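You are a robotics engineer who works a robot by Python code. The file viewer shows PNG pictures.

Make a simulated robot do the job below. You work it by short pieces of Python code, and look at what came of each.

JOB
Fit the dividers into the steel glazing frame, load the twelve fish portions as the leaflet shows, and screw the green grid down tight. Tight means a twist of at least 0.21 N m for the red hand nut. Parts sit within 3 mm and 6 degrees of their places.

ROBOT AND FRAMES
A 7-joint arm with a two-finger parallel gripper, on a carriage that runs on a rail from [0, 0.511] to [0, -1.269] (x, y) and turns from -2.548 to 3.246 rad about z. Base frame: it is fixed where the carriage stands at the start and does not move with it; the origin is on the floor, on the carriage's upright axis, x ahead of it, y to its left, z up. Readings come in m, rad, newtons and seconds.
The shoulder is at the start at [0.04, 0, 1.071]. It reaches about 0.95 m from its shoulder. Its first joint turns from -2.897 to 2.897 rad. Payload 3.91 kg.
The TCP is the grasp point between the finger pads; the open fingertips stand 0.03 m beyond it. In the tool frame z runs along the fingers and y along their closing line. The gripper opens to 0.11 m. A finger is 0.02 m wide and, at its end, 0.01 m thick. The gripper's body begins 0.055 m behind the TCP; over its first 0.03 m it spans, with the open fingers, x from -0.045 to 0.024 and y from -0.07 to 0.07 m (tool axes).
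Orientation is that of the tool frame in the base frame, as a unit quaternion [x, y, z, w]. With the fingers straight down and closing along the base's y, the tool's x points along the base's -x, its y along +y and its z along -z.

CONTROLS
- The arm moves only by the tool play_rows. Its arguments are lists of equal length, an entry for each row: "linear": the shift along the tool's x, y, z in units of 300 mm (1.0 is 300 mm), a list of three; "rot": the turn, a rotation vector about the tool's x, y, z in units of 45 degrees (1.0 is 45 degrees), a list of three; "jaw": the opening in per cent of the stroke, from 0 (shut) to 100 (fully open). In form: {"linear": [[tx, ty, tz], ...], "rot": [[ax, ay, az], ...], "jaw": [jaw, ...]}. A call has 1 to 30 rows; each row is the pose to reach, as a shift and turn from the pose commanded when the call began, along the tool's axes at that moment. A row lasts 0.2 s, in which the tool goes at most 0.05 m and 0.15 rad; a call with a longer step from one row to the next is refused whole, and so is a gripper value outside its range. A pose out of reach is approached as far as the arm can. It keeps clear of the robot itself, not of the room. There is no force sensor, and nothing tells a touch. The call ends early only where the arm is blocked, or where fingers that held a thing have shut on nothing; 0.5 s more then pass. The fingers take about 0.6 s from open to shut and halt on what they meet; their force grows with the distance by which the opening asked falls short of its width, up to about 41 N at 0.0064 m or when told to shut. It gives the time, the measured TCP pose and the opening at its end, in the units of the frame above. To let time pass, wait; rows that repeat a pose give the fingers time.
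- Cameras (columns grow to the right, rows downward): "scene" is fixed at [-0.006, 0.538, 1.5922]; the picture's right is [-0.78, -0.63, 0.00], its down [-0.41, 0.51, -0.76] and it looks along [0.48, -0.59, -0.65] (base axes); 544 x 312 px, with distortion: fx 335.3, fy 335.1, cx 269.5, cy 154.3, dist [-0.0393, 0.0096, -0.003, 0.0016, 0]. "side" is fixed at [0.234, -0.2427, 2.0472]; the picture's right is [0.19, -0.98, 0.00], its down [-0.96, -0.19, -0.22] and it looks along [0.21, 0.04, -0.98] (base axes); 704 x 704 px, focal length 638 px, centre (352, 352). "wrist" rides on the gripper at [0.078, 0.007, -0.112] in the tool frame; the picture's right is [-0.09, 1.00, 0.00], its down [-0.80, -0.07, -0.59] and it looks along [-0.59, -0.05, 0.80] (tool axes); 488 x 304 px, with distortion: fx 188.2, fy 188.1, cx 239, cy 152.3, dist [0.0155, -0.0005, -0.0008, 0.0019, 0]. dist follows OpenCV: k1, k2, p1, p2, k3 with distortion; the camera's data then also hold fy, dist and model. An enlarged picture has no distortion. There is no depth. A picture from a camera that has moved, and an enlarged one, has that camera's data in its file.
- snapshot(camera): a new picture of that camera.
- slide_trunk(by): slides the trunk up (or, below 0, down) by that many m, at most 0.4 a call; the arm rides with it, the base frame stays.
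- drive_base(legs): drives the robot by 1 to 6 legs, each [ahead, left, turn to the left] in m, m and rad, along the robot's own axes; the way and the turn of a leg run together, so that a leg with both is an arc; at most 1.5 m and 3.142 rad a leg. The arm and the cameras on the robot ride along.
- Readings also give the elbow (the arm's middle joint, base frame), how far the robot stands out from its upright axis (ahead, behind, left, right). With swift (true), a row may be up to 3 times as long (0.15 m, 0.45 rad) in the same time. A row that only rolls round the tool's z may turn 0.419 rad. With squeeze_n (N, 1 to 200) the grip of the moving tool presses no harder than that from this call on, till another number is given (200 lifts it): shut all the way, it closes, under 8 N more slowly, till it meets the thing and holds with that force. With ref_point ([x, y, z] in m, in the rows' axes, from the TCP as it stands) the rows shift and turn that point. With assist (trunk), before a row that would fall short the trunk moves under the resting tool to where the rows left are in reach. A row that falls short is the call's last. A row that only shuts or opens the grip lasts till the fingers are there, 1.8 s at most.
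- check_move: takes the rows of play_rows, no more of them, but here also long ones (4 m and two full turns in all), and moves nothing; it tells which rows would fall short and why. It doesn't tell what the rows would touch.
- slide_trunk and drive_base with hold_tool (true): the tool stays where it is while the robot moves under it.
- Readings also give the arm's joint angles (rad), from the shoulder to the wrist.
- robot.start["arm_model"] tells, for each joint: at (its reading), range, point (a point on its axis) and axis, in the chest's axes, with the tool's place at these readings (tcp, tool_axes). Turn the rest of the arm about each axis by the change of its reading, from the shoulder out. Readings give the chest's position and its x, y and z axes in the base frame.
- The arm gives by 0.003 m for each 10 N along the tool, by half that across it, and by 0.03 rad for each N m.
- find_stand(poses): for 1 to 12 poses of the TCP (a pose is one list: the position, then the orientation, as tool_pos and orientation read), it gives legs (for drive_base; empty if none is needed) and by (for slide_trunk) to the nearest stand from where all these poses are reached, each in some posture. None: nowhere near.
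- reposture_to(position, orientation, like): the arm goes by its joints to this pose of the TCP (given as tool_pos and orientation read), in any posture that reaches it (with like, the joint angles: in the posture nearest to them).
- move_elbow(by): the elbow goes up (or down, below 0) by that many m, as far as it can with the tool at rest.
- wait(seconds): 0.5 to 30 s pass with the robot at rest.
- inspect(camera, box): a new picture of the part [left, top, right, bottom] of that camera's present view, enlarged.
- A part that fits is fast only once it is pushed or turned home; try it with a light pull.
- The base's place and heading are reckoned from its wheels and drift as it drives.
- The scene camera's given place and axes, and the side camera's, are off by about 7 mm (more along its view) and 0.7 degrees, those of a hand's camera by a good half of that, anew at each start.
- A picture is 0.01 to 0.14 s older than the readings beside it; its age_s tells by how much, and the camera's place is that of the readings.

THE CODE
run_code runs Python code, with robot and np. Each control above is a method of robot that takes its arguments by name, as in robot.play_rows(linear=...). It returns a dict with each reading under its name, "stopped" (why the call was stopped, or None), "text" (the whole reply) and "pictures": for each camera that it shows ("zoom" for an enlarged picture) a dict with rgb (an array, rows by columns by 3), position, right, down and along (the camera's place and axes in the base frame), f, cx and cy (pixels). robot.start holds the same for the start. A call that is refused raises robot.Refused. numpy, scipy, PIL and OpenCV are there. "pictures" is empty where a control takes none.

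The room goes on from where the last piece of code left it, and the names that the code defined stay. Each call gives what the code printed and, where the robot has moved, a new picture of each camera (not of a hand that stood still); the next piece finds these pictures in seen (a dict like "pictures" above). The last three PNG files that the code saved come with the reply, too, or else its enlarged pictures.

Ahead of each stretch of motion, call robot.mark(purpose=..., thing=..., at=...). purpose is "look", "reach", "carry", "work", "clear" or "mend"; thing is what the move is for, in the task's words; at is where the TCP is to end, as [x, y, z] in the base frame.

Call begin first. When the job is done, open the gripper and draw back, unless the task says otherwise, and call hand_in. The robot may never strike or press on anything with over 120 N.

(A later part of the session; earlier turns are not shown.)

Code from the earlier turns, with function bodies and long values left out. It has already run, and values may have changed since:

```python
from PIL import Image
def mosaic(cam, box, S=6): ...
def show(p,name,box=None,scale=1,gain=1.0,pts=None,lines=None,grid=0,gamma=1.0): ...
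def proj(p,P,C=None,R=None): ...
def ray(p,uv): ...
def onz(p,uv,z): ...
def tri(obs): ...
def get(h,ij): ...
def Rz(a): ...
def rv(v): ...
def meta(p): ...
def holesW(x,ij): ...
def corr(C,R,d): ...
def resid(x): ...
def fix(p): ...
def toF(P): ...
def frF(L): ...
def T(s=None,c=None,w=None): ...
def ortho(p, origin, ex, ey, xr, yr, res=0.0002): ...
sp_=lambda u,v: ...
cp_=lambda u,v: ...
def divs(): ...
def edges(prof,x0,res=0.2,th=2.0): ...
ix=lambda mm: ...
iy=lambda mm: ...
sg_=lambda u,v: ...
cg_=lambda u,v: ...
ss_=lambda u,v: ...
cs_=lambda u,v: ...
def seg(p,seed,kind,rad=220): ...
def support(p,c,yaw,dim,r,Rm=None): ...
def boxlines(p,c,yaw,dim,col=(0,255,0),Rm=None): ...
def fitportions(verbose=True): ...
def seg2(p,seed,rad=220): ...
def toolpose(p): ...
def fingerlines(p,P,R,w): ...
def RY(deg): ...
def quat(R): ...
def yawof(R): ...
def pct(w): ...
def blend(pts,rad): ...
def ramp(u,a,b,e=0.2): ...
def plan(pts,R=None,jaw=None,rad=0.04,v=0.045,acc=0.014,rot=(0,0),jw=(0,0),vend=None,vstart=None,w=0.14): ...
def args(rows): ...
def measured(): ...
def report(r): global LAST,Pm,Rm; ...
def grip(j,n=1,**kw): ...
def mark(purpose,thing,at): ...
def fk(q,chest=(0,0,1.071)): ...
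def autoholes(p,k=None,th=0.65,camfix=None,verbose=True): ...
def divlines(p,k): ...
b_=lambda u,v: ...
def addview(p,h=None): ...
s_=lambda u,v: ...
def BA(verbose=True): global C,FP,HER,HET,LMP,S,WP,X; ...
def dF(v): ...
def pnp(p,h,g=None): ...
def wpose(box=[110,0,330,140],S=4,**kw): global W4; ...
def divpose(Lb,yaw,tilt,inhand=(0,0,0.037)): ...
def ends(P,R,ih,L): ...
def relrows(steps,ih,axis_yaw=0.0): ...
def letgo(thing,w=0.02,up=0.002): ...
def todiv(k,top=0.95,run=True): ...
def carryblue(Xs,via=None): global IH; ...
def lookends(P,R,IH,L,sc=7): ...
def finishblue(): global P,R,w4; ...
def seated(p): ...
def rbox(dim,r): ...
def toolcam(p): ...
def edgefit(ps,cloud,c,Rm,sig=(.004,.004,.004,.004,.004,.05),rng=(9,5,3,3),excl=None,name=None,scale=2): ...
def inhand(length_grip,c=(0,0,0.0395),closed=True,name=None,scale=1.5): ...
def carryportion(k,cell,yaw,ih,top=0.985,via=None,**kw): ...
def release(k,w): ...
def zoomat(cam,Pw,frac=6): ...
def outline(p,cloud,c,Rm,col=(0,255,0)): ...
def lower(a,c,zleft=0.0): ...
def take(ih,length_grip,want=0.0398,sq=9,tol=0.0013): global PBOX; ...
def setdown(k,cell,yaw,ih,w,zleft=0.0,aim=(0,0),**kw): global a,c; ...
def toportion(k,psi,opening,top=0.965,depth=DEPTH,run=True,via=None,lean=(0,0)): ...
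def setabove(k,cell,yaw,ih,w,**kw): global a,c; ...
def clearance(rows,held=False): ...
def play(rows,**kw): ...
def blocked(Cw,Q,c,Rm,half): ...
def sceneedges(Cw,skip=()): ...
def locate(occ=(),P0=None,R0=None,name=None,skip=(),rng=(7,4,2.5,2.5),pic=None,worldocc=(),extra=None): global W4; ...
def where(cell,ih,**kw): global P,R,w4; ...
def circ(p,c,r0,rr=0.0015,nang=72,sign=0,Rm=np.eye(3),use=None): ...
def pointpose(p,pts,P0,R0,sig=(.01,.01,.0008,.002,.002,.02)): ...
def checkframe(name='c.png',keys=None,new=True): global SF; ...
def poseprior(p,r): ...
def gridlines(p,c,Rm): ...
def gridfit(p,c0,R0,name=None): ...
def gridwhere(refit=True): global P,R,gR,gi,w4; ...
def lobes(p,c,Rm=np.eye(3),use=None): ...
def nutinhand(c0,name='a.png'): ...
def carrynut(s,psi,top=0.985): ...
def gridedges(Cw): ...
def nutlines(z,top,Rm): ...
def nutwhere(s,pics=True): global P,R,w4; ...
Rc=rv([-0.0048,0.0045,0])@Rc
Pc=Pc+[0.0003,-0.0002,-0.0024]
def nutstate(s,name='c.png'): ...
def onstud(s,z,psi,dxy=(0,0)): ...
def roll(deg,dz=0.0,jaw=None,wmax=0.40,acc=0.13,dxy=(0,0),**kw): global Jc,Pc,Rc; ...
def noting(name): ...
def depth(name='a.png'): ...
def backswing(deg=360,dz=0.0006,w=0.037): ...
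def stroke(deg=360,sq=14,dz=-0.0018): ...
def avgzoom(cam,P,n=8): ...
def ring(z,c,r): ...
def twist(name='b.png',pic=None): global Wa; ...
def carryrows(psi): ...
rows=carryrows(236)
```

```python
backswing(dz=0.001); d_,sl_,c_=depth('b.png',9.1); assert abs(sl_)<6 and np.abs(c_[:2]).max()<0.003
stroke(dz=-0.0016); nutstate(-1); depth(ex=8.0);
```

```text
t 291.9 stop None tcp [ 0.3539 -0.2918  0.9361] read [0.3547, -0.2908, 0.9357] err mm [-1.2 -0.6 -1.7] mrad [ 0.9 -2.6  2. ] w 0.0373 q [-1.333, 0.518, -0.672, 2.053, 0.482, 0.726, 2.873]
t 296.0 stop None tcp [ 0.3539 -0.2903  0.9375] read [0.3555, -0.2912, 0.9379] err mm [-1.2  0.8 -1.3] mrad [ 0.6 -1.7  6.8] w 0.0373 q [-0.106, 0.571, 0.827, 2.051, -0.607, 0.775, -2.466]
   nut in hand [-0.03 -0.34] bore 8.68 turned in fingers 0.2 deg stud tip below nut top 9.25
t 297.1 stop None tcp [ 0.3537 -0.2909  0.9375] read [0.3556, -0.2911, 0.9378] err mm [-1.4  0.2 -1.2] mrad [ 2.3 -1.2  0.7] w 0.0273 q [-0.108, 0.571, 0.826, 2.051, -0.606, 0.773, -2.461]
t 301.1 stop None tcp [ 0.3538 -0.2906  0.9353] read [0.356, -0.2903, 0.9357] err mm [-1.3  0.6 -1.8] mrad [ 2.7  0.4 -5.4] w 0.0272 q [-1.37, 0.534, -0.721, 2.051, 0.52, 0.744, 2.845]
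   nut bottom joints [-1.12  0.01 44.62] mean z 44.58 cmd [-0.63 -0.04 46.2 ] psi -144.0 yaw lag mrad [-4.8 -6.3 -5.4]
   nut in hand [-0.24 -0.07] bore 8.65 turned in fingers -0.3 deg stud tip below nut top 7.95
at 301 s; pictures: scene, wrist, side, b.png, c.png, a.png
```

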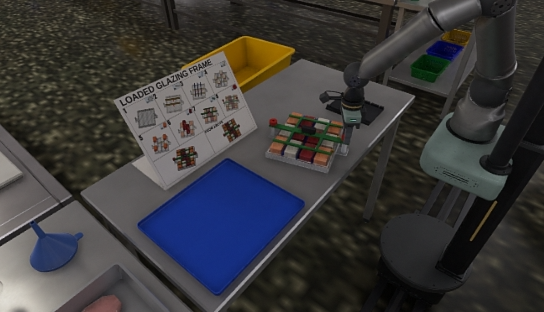

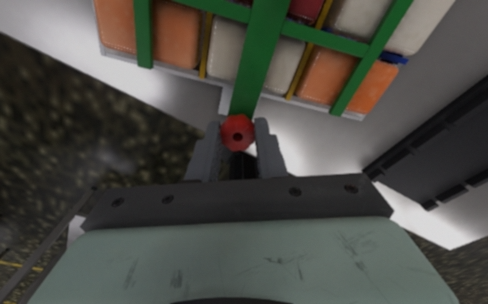

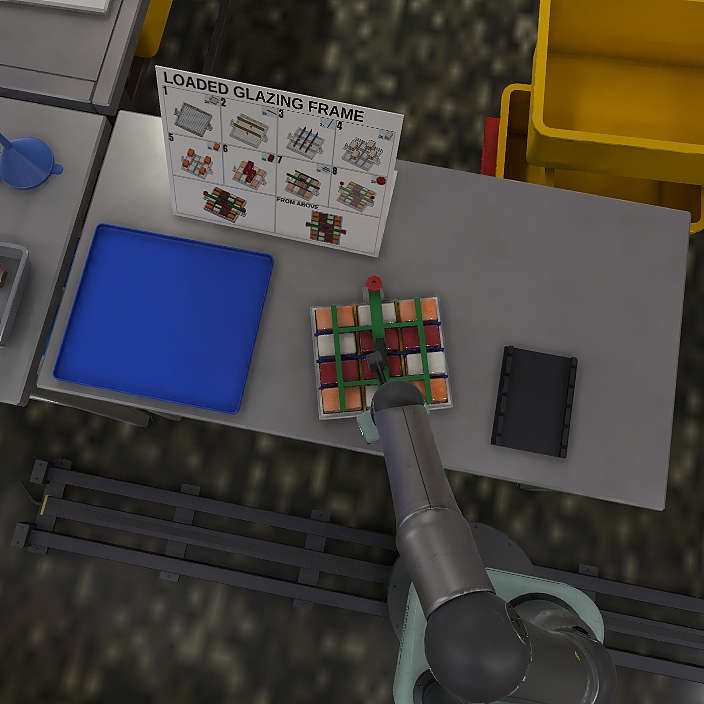

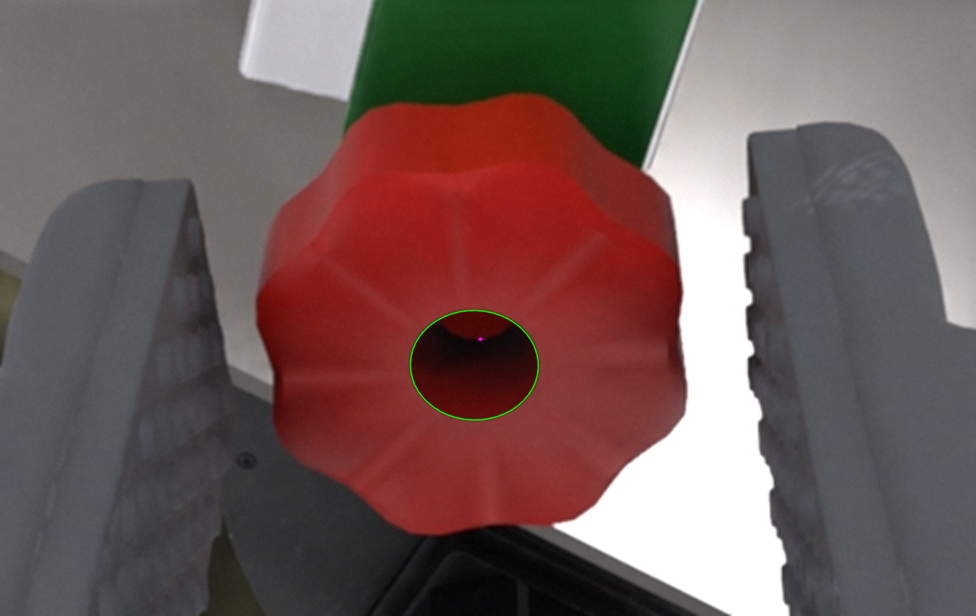

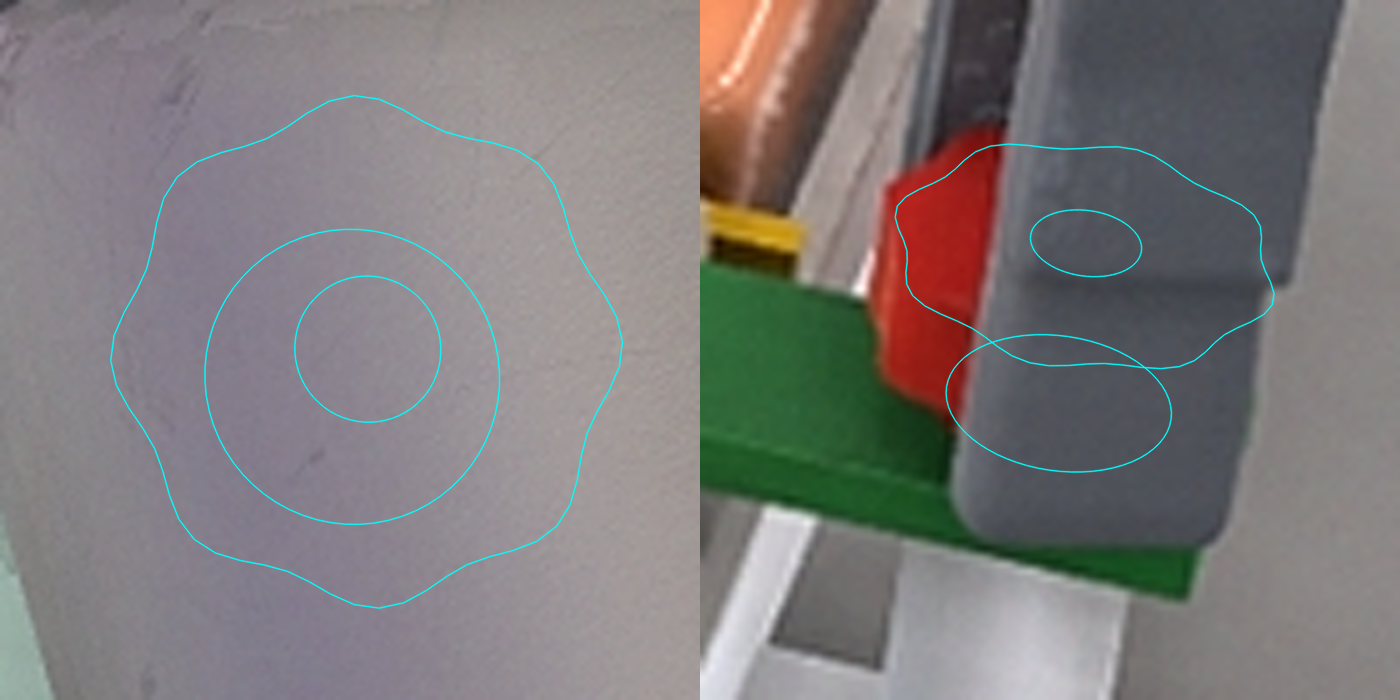

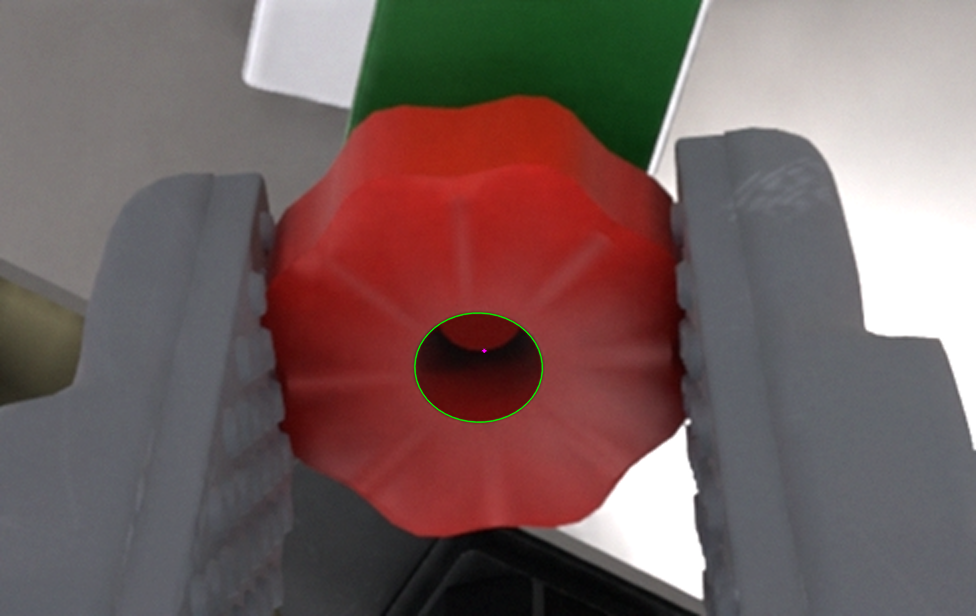

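```python
backswing(dz=0.0004); d_,sl_,c_=depth(None,7.95); assert abs(sl_)<6 and np.abs(c_[:2]).max()<0.003
stroke(dz=-0.0016); nutstate(-1,None); depth(ex=6.7); twist(None)
print(robot.check_move(**args([(Pc,Rc@Rz(np.radians(a)),0) for a in (10,20,30,40,50)]))['text'])
```

```text
t 301.8 stop None tcp [ 0.3537 -0.2904  0.9352] read [0.3558, -0.2901, 0.9357] err mm [-1.4  0.7 -1.9] mrad [ 2.4  0.7 -5.4] w 0.0372 q [-1.368, 0.534, -0.719, 2.051, 0.52, 0.744, 2.845]
t 305.8 stop None tcp [ 0.3539 -0.2904  0.936 ] read [0.356, -0.2908, 0.9355] err mm [-1.2  0.7 -1.6] mrad [-2.  -1.2  1.1] w 0.0372 q [-0.129, 0.564, 0.796, 2.051, -0.586, 0.766, -2.477]
   nut in hand [-0.12 -0.55] bore 8.70 turned in fingers 0.2 deg stud tip below nut top 8.00
t 307.0 stop None tcp [ 0.354  -0.2909  0.9365] read [0.354, -0.2919, 0.9358] err mm [-1.2  0.3 -1. ] mrad [-2.9 -1.4  0.1] w 0.0274 q [-0.131, 0.562, 0.798, 2.051, -0.585, 0.768, -2.477]
t 311.0 stop None tcp [ 0.3536 -0.2914  0.9356] read [0.3553, -0.2912, 0.9348] err mm [-1.5 -0.3 -0.3] mrad [ 2.7 -2.8 -7.7] w 0.0273 q [-1.363, 0.531, -0.712, 2.054, 0.518, 0.733, 2.85]
   nut bottom joints [-0.29  0.05 43.89] mean z 44.13 cmd [-0.63 -0.04 45.  ] psi -144.0 yaw lag mrad [-8.6 -6.3 -7.7]
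   nut in hand [ 0.66 -0.05] bore 8.69 turned in fingers -0.1 deg stud tip below nut top 6.60
   fit ('px 0.47', 225)
   hand vs cmd mm [-0.4  -0.19 -0.16] mrad [ 0.  -1.8 -6.3] psi seen -144.36 cmd -144.00 grid top at tool z 36.58
would fall short: row 5 (row 5: joint 7 at its end (1 is at the shoulder); short by 0.0 m and 0.07 rad; another posture of the arm reaches the last pose; with assist the robot looks for a place from which the rows are in reach)
at 311 s; pictures: scene, wrist, side, a.png
```

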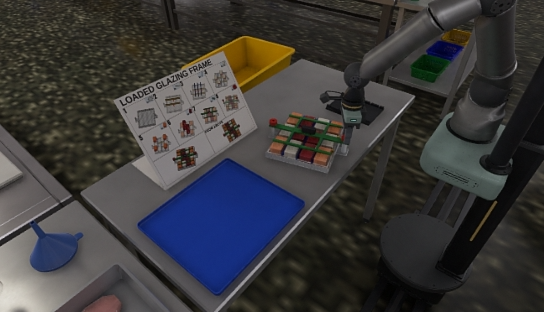

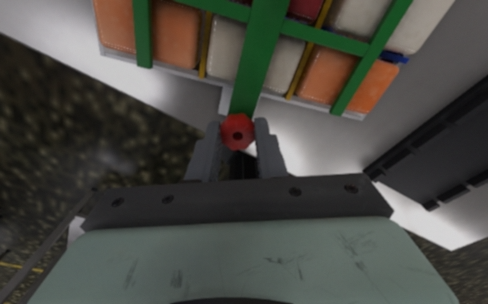

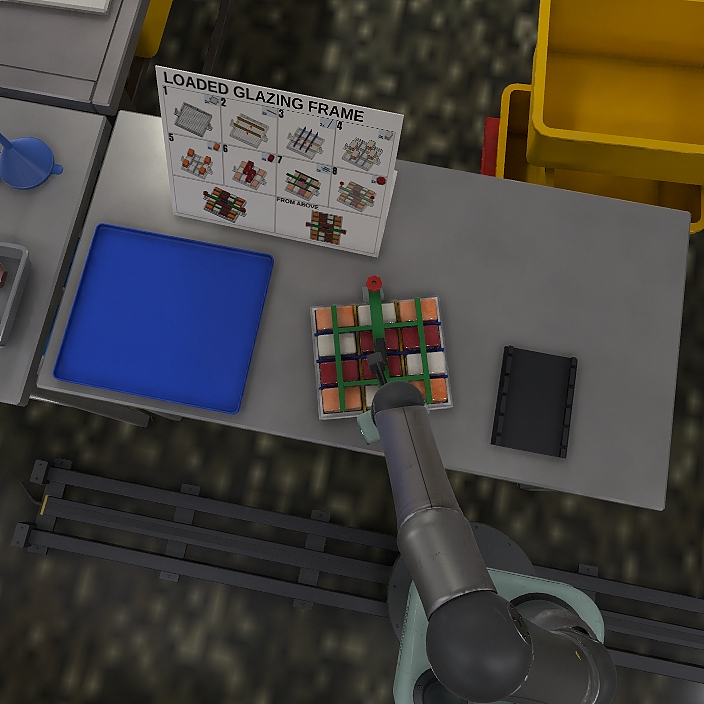

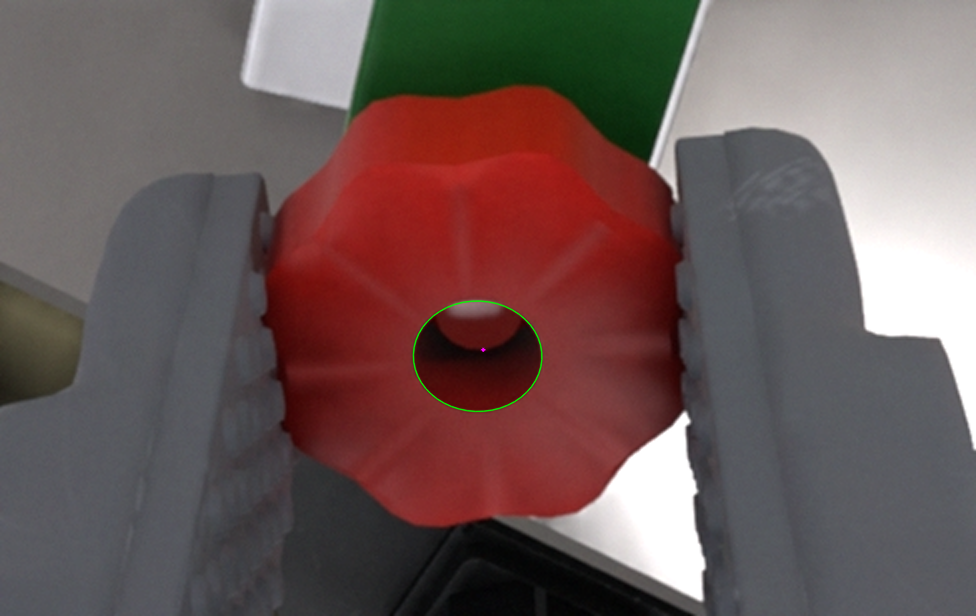

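```python
backswing(dz=0.0003); d_,sl_,c_=depth(None,6.65); assert abs(sl_)<6 and np.abs(c_[:2]).max()<0.003
stroke(360,sq=22,dz=-0.0014); nutstate(-1); depth(ex=5.45); twist(None)
```

```text
t 311.5 stop None tcp [ 0.3533 -0.2903  0.9351] read [0.3539, -0.2913, 0.9338] err mm [-1.8  0.8 -0.9] mrad [ 3.8 -2.2 -1.2] w 0.037 q [-1.361, 0.532, -0.709, 2.056, 0.518, 0.73, 2.843]
t 315.7 stop None tcp [ 0.3551 -0.2911  0.9352] read [0.3543, -0.2908, 0.9342] err mm [-0.   0.  -1.1] mrad [ 2.  -3.6 -1.1] w 0.037 q [-0.147, 0.557, 0.777, 2.054, -0.576, 0.752, -2.48]
   nut in hand [-0.31  0.07] bore 8.74 turned in fingers 0.1 deg stud tip below nut top 6.60
t 316.7 stop None tcp [ 0.355  -0.2913  0.9352] read [0.3543, -0.2909, 0.9343] err mm [-0.1 -0.2 -1.1] mrad [ 2.  -3.6 -1.7] w 0.0271 q [-0.145, 0.555, 0.777, 2.054, -0.576, 0.752, -2.48]
t 320.7 stop None tcp [ 0.3542 -0.2914  0.9341] read [0.3561, -0.2903, 0.9336] err mm [-1.  -0.2 -0.7] mrad [-0.5  1.5 10.3] w 0.0271 q [-1.372, 0.543, -0.724, 2.051, 0.534, 0.74, 2.817]
   nut bottom joints [-0.6   0.59 41.69] mean z 42.51 cmd [-0.63 -0.04 43.9 ] psi -144.0 yaw lag mrad [12.3 10.1 10.3]
   nut in hand [-0.22 -0.08] bore 8.72 turned in fingers -0.1 deg stud tip below nut top 5.40
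   fit ('px 0.51', 225)
   hand vs cmd mm [ 0.02  0.12 -1.03] mrad [-1.9 -0.1 13.5] psi seen -143.23 cmd -144.00 grid top at tool z 34.61
at 321 s; pictures: scene, wrist, side, c.png, a.png
```

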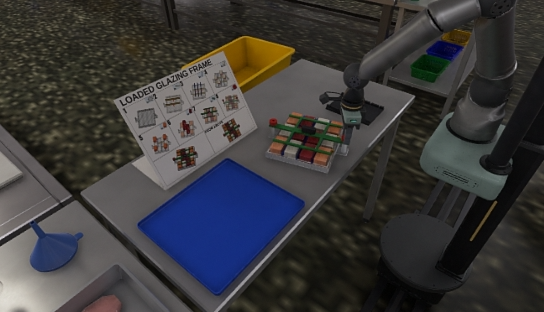

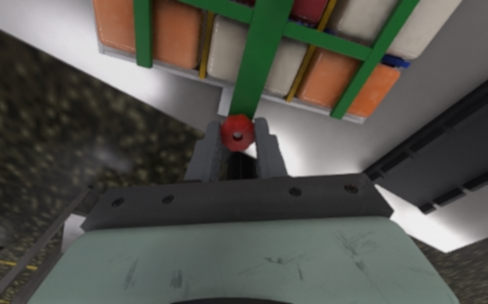

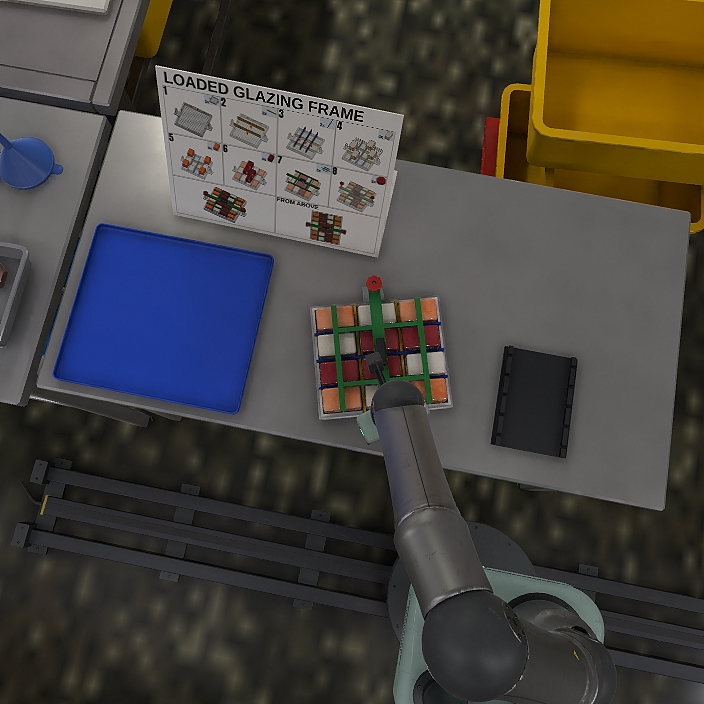

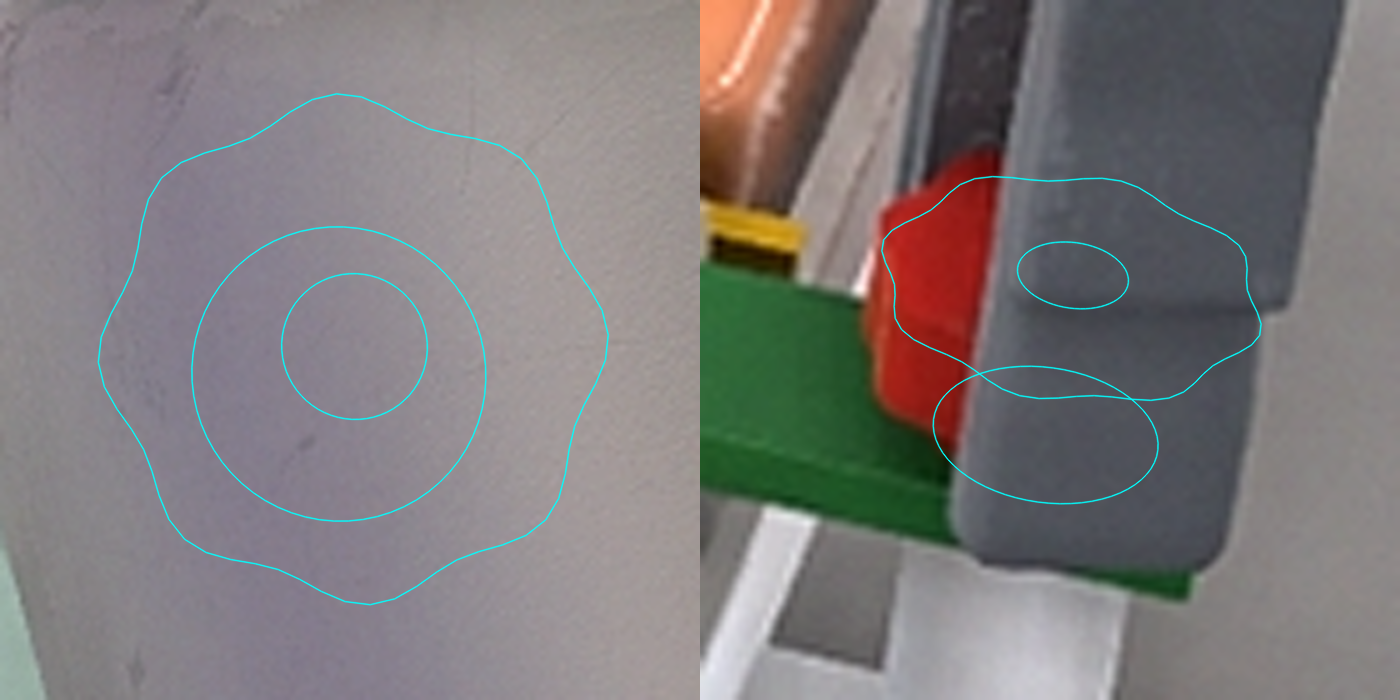

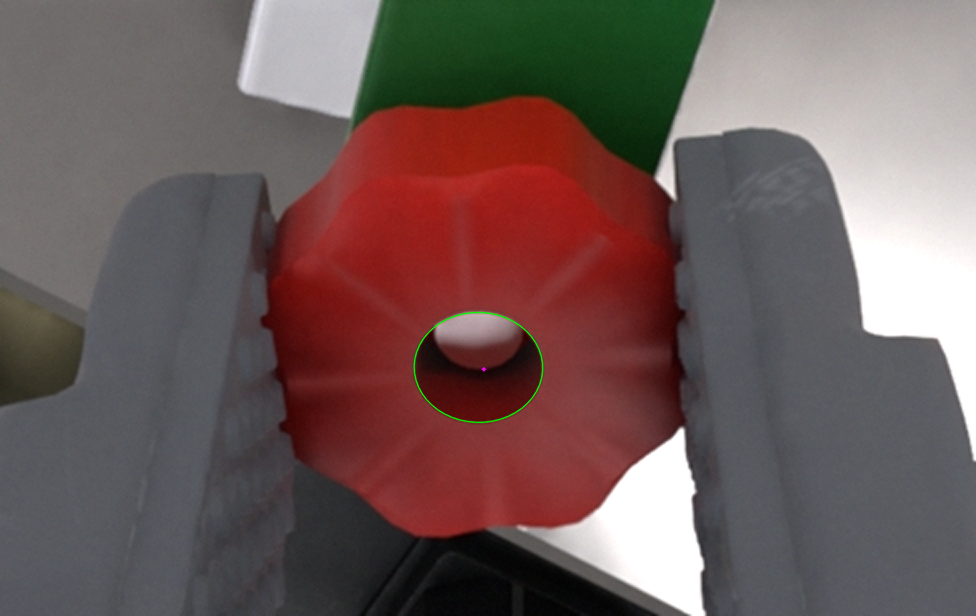

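```python
roll(7,acc=0.04,wmax=0.07); nutstate(-1); depth(ex=5.4); twist(None)
```

```text
t 321.6 stop None tcp [ 0.3542 -0.2912  0.9346] read [0.3559, -0.2904, 0.9336] err mm [-0.9 -0.  -0.2] mrad [ 3.5 -1.1 14.9] w 0.0272 q [-1.436, 0.571, -0.81, 2.054, 0.602, 0.764, 2.88]
   nut bottom joints [-0.68 -0.39 42.74] mean z 43.02 cmd [-0.64 -0.02 43.9 ] psi -151.0 yaw lag mrad [11.7 11.5 14.9]
   nut in hand [-0.07 -0.12] bore 8.75 turned in fingers -1.0 deg stud tip below nut top 5.40
   fit ('px 0.30', 222)
   hand vs cmd mm [-0.05 -0.13 -0.91] mrad [ 1.1 -0.1 16.1] psi seen -150.08 cmd -151.00 grid top at tool z 34.73
at 322 s; pictures: scene, wrist, side, c.png, a.png
```

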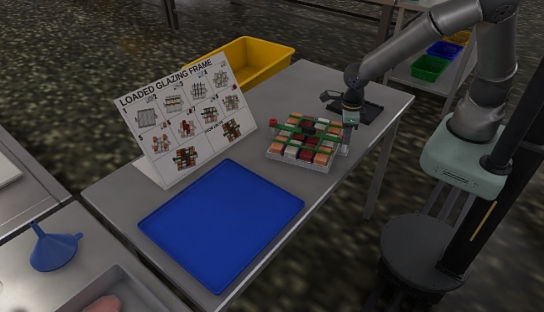

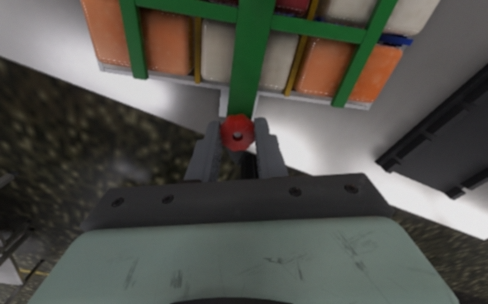

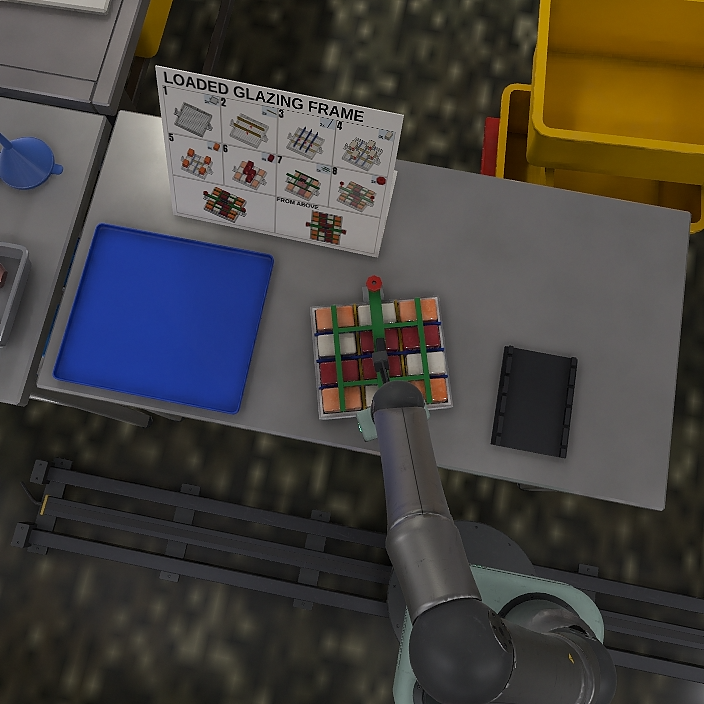

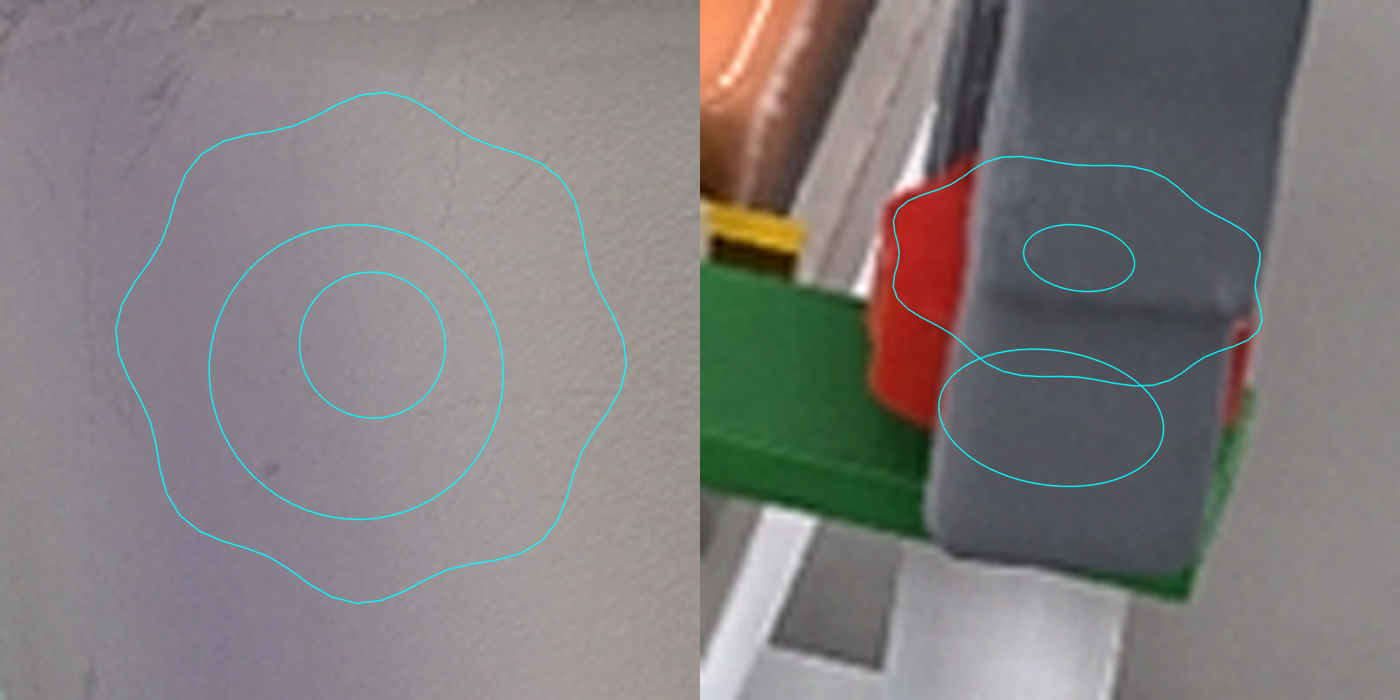

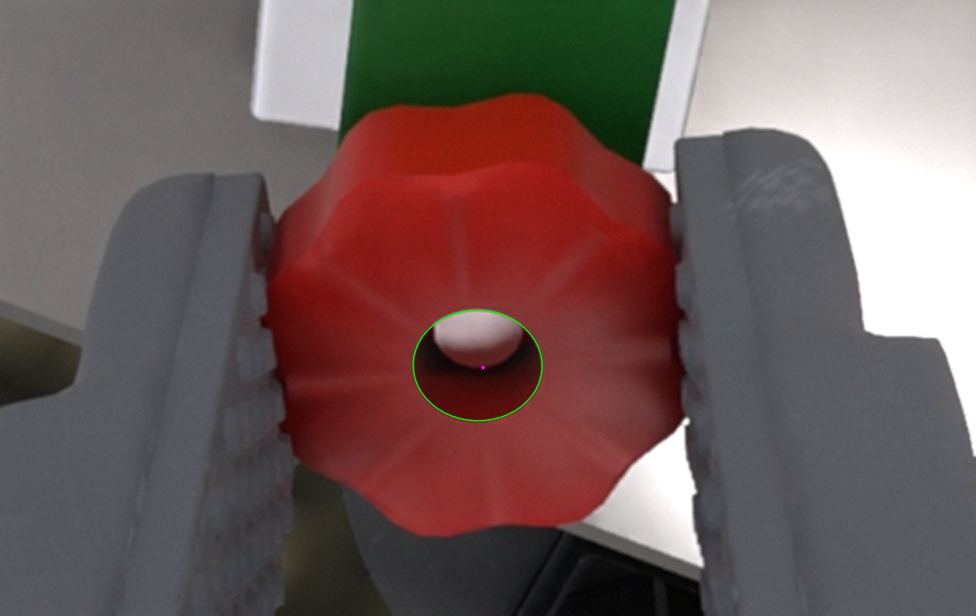

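```python
Pend=np.array([0.37,-0.47,1.04])
mark('clear','red hand nut',Pend)
grip(pct(0.042),squeeze_n=200)
depth('b.png',5.4); twist(None)
play(plan([[Pc[0],Pc[1],1.02],Pend],Rc,100,rad=[(0.055,0.08)],jw=(0.03,0.02)))
checkframe('c.png')
row=[]
for s in (1,-1):
    z=zoomat('scene',frF([s*.13,0,.05])); v=proj(z,frF([s*.13,0,.04])); hw=60
    row.append(show(z,None,[int(v[0])-hw,int(v[1])-hw,int(v[0])+hw,int(v[1])+hw],6,gain=2.2,lines=ring(z,[s*.13,0,.0432],.0088)+ring(z,[s*.13,0,.0602],.0043)))
Image.fromarray(np.hstack(row)).save('a.png')
```

```text
t 322.1 stop None tcp [ 0.3539 -0.2913  0.9335] read [0.3559, -0.2906, 0.9336] err mm [-1.2 -0.2 -1.3] mrad [3.4 0.6 4.3] w 0.0421 q [-1.436, 0.572, -0.81, 2.054, 0.604, 0.764, 2.887]
   nut in hand [ 0.09 -0.24] bore 8.75 turned in fingers -1.6 deg stud tip below nut top 5.40
   fit ('px 0.27', 222)
   hand vs cmd mm [-0.15 -0.3  -0.93] mrad [ 1.3 -0.2  5.2] psi seen -150.70 cmd -151.00 grid top at tool z 34.71
rows 9 leaflet clearance 0.287 every row is in reach
t 324.4 stop None tcp [ 0.3699 -0.4698  1.0384] read [0.372, -0.4724, 1.0368] err mm [-0.1  0.2 -1.6] mrad [ 2.6  1.7 -3.1] w 0.1099 q [-1.672, 0.271, -1.435, 2.225, 0.344, 0.909, 2.67]
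w2 (0.0255, 0.079) off mm [1.19 0.51] deg 2.0 px 0.70 41
w1 (0.0765, 0) off mm [-0.72 -1.1 ] deg 0.2 px 0.02 27
w3 (-0.0255, -0.079) off mm [-0.92 -2.42] deg -0.0 px 0.21 33
w4 (-0.0765, 0) off mm [1.52 0.55] deg -0.2 px 0.12 28
o1 (0.0765, -0.079) off mm [-0.21 -0.1 ] deg -0.2 px 0.29 32
o2 (0.0765, 0.079) off mm [ 0.75 -0.86] deg -0.1 px 0.22 43
o3 (-0.0765, -0.079) off mm [ 0.88 -0.4 ] deg -1.7 px 0.56 32
o4 (-0.0765, 0.079) off mm [0.61 0.41] deg 0.1 px 0.21 45
r4 (0.0255, -0.079) off mm [-0.3   1.79] deg 0.1 px 0.23 32
r2 (-0.0255, 0.079) off mm [-1.67  0.22] deg -0.1 px 0.50 44
r3 (0.0255, 0.0) off mm [ 0.45 -0.23] deg 0.2 px 0.08 23
r1 (-0.0255, 0.0) off mm [-0.57  1.14] deg 0.1 px 0.06 27
at 324 s; pictures: scene, wrist, side, b.png, c.png, a.png
```

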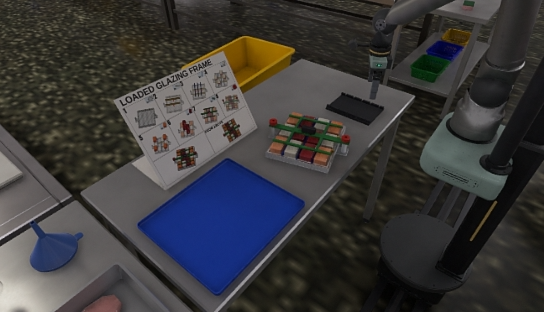

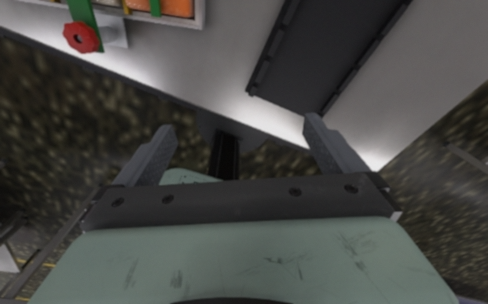

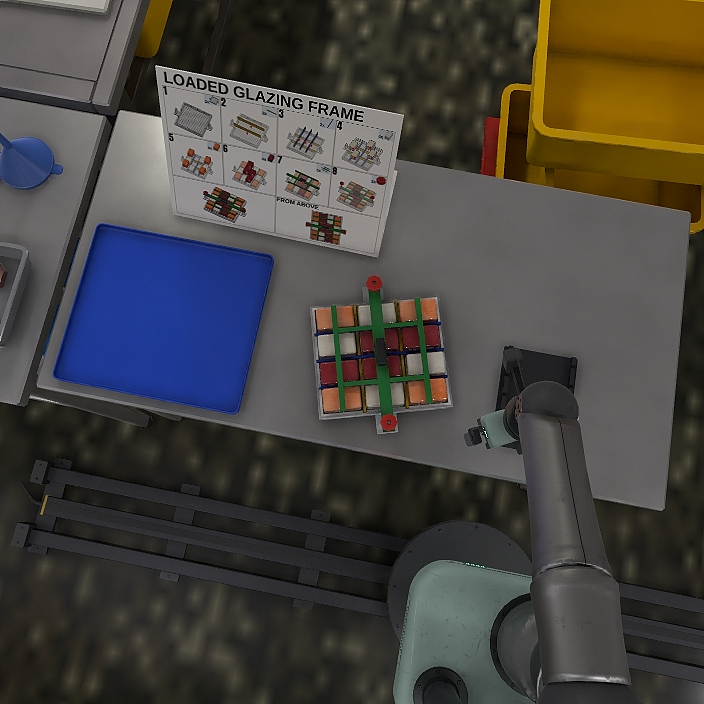

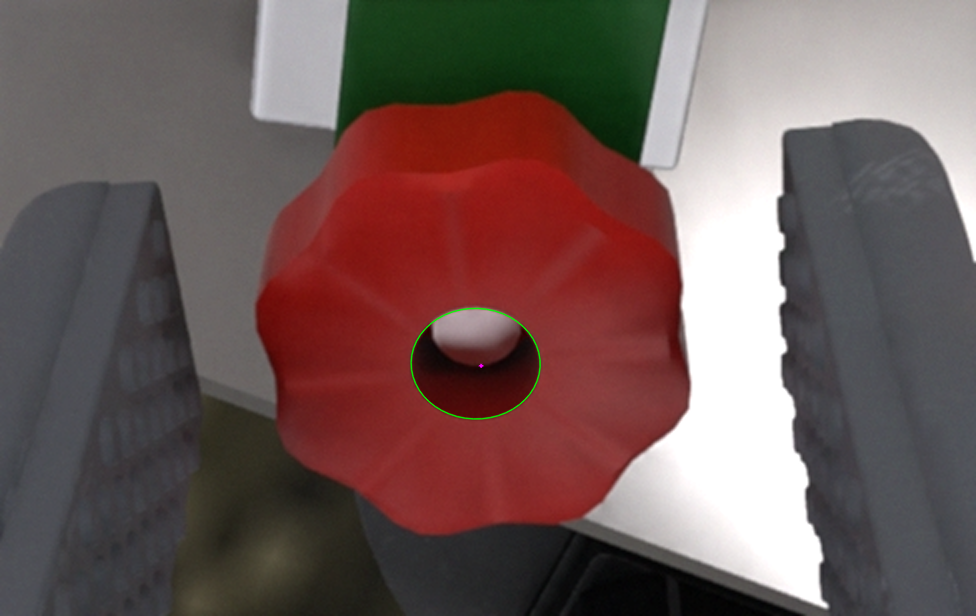

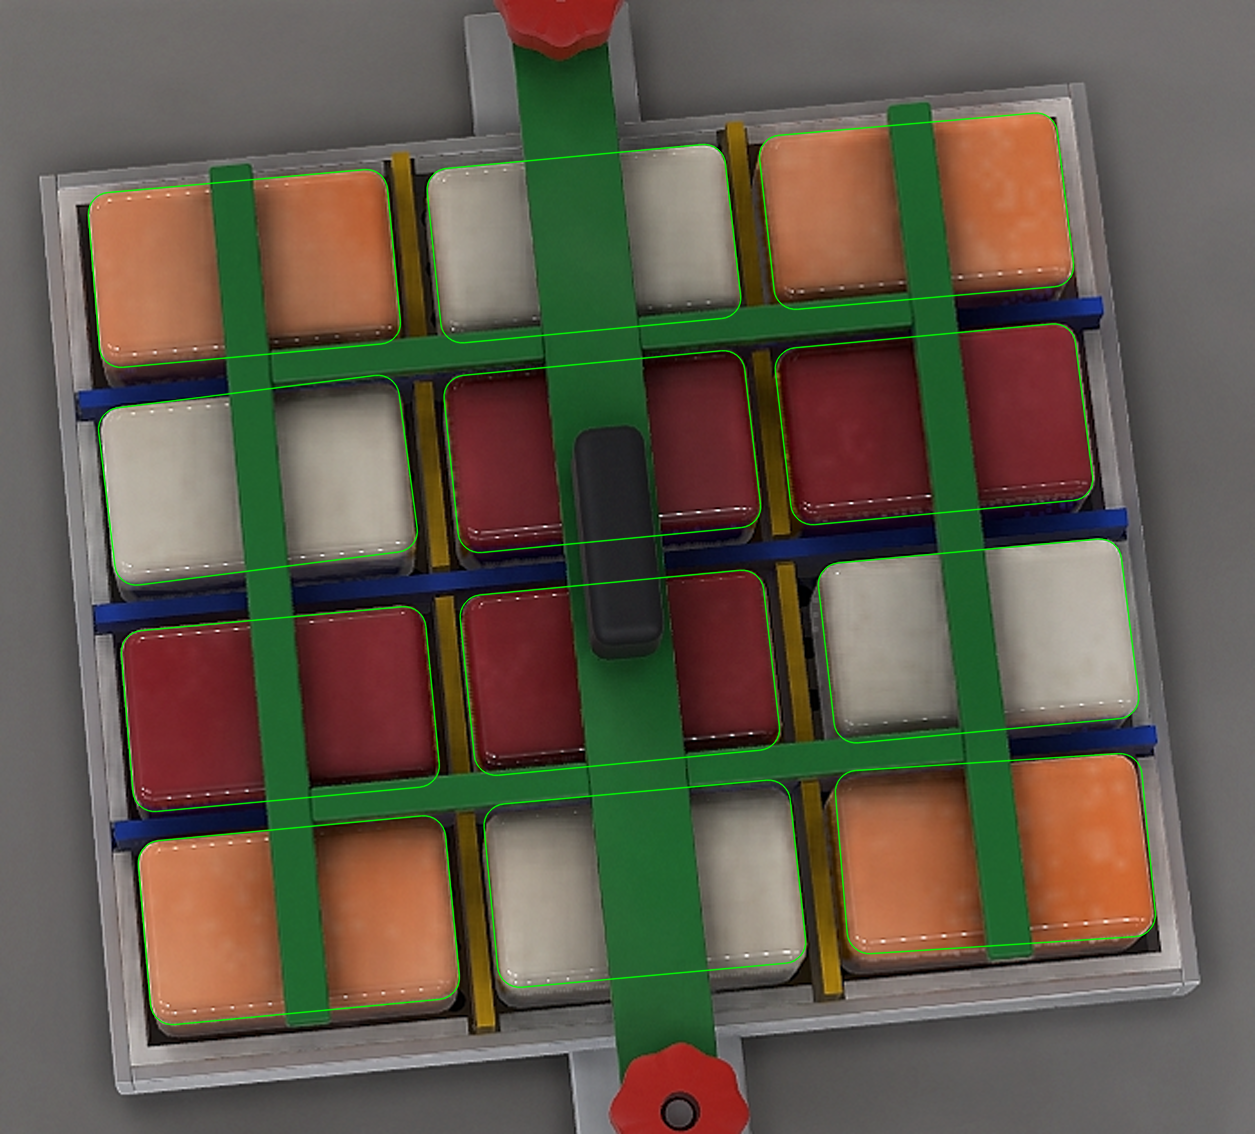

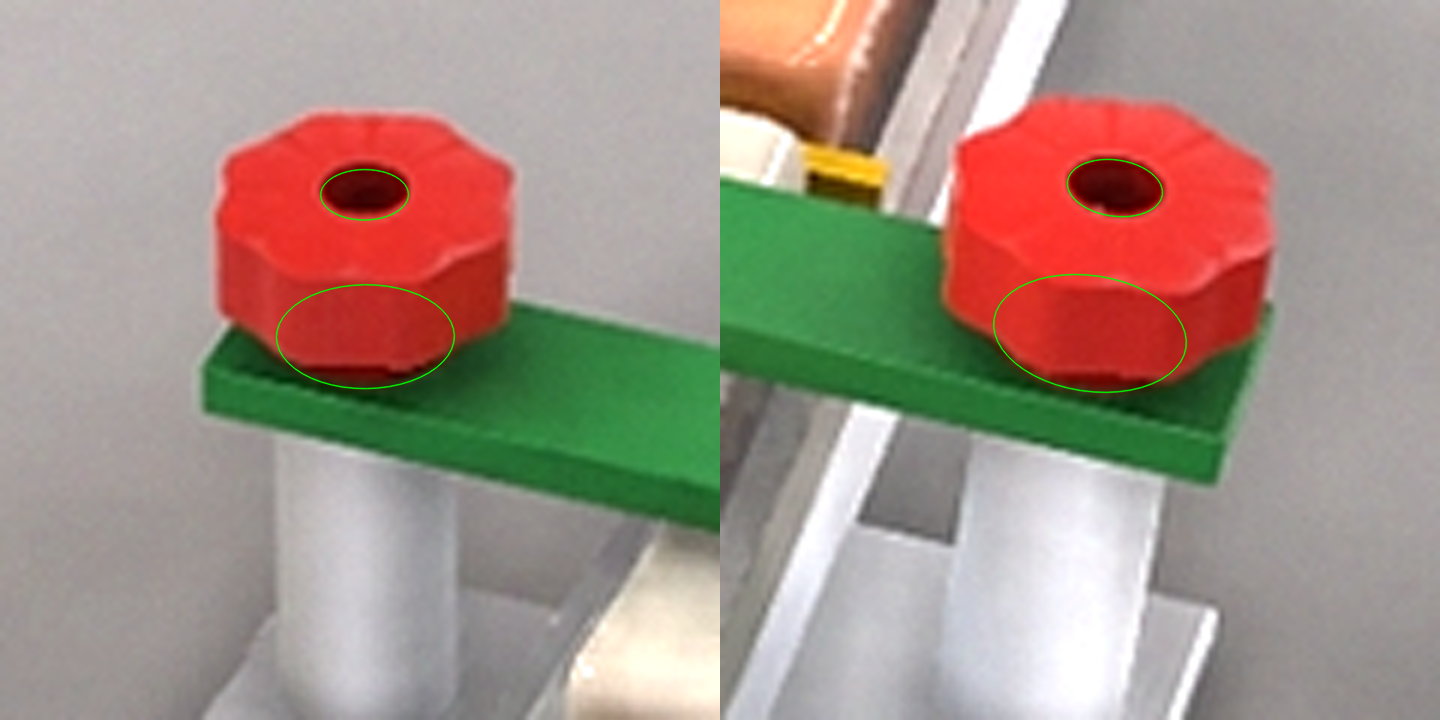

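```python
Lf=mosaic('side',[150,60,410,262],S=5); show(Lf,'a.png',gain=1.3)
now=robot.snapshot(camera='side')['pictures']['side']['rgb']; st=robot.start['pictures']['side']['rgb']
Image.fromarray(np.hstack([st,now])).save('b.png')
Sc=mosaic('scene',[255,100,365,182],S=6); show(Sc,'c.png',scale=2,gain=1.4);
```

```text
at 324 s; pictures: a.png, b.png, c.png
```

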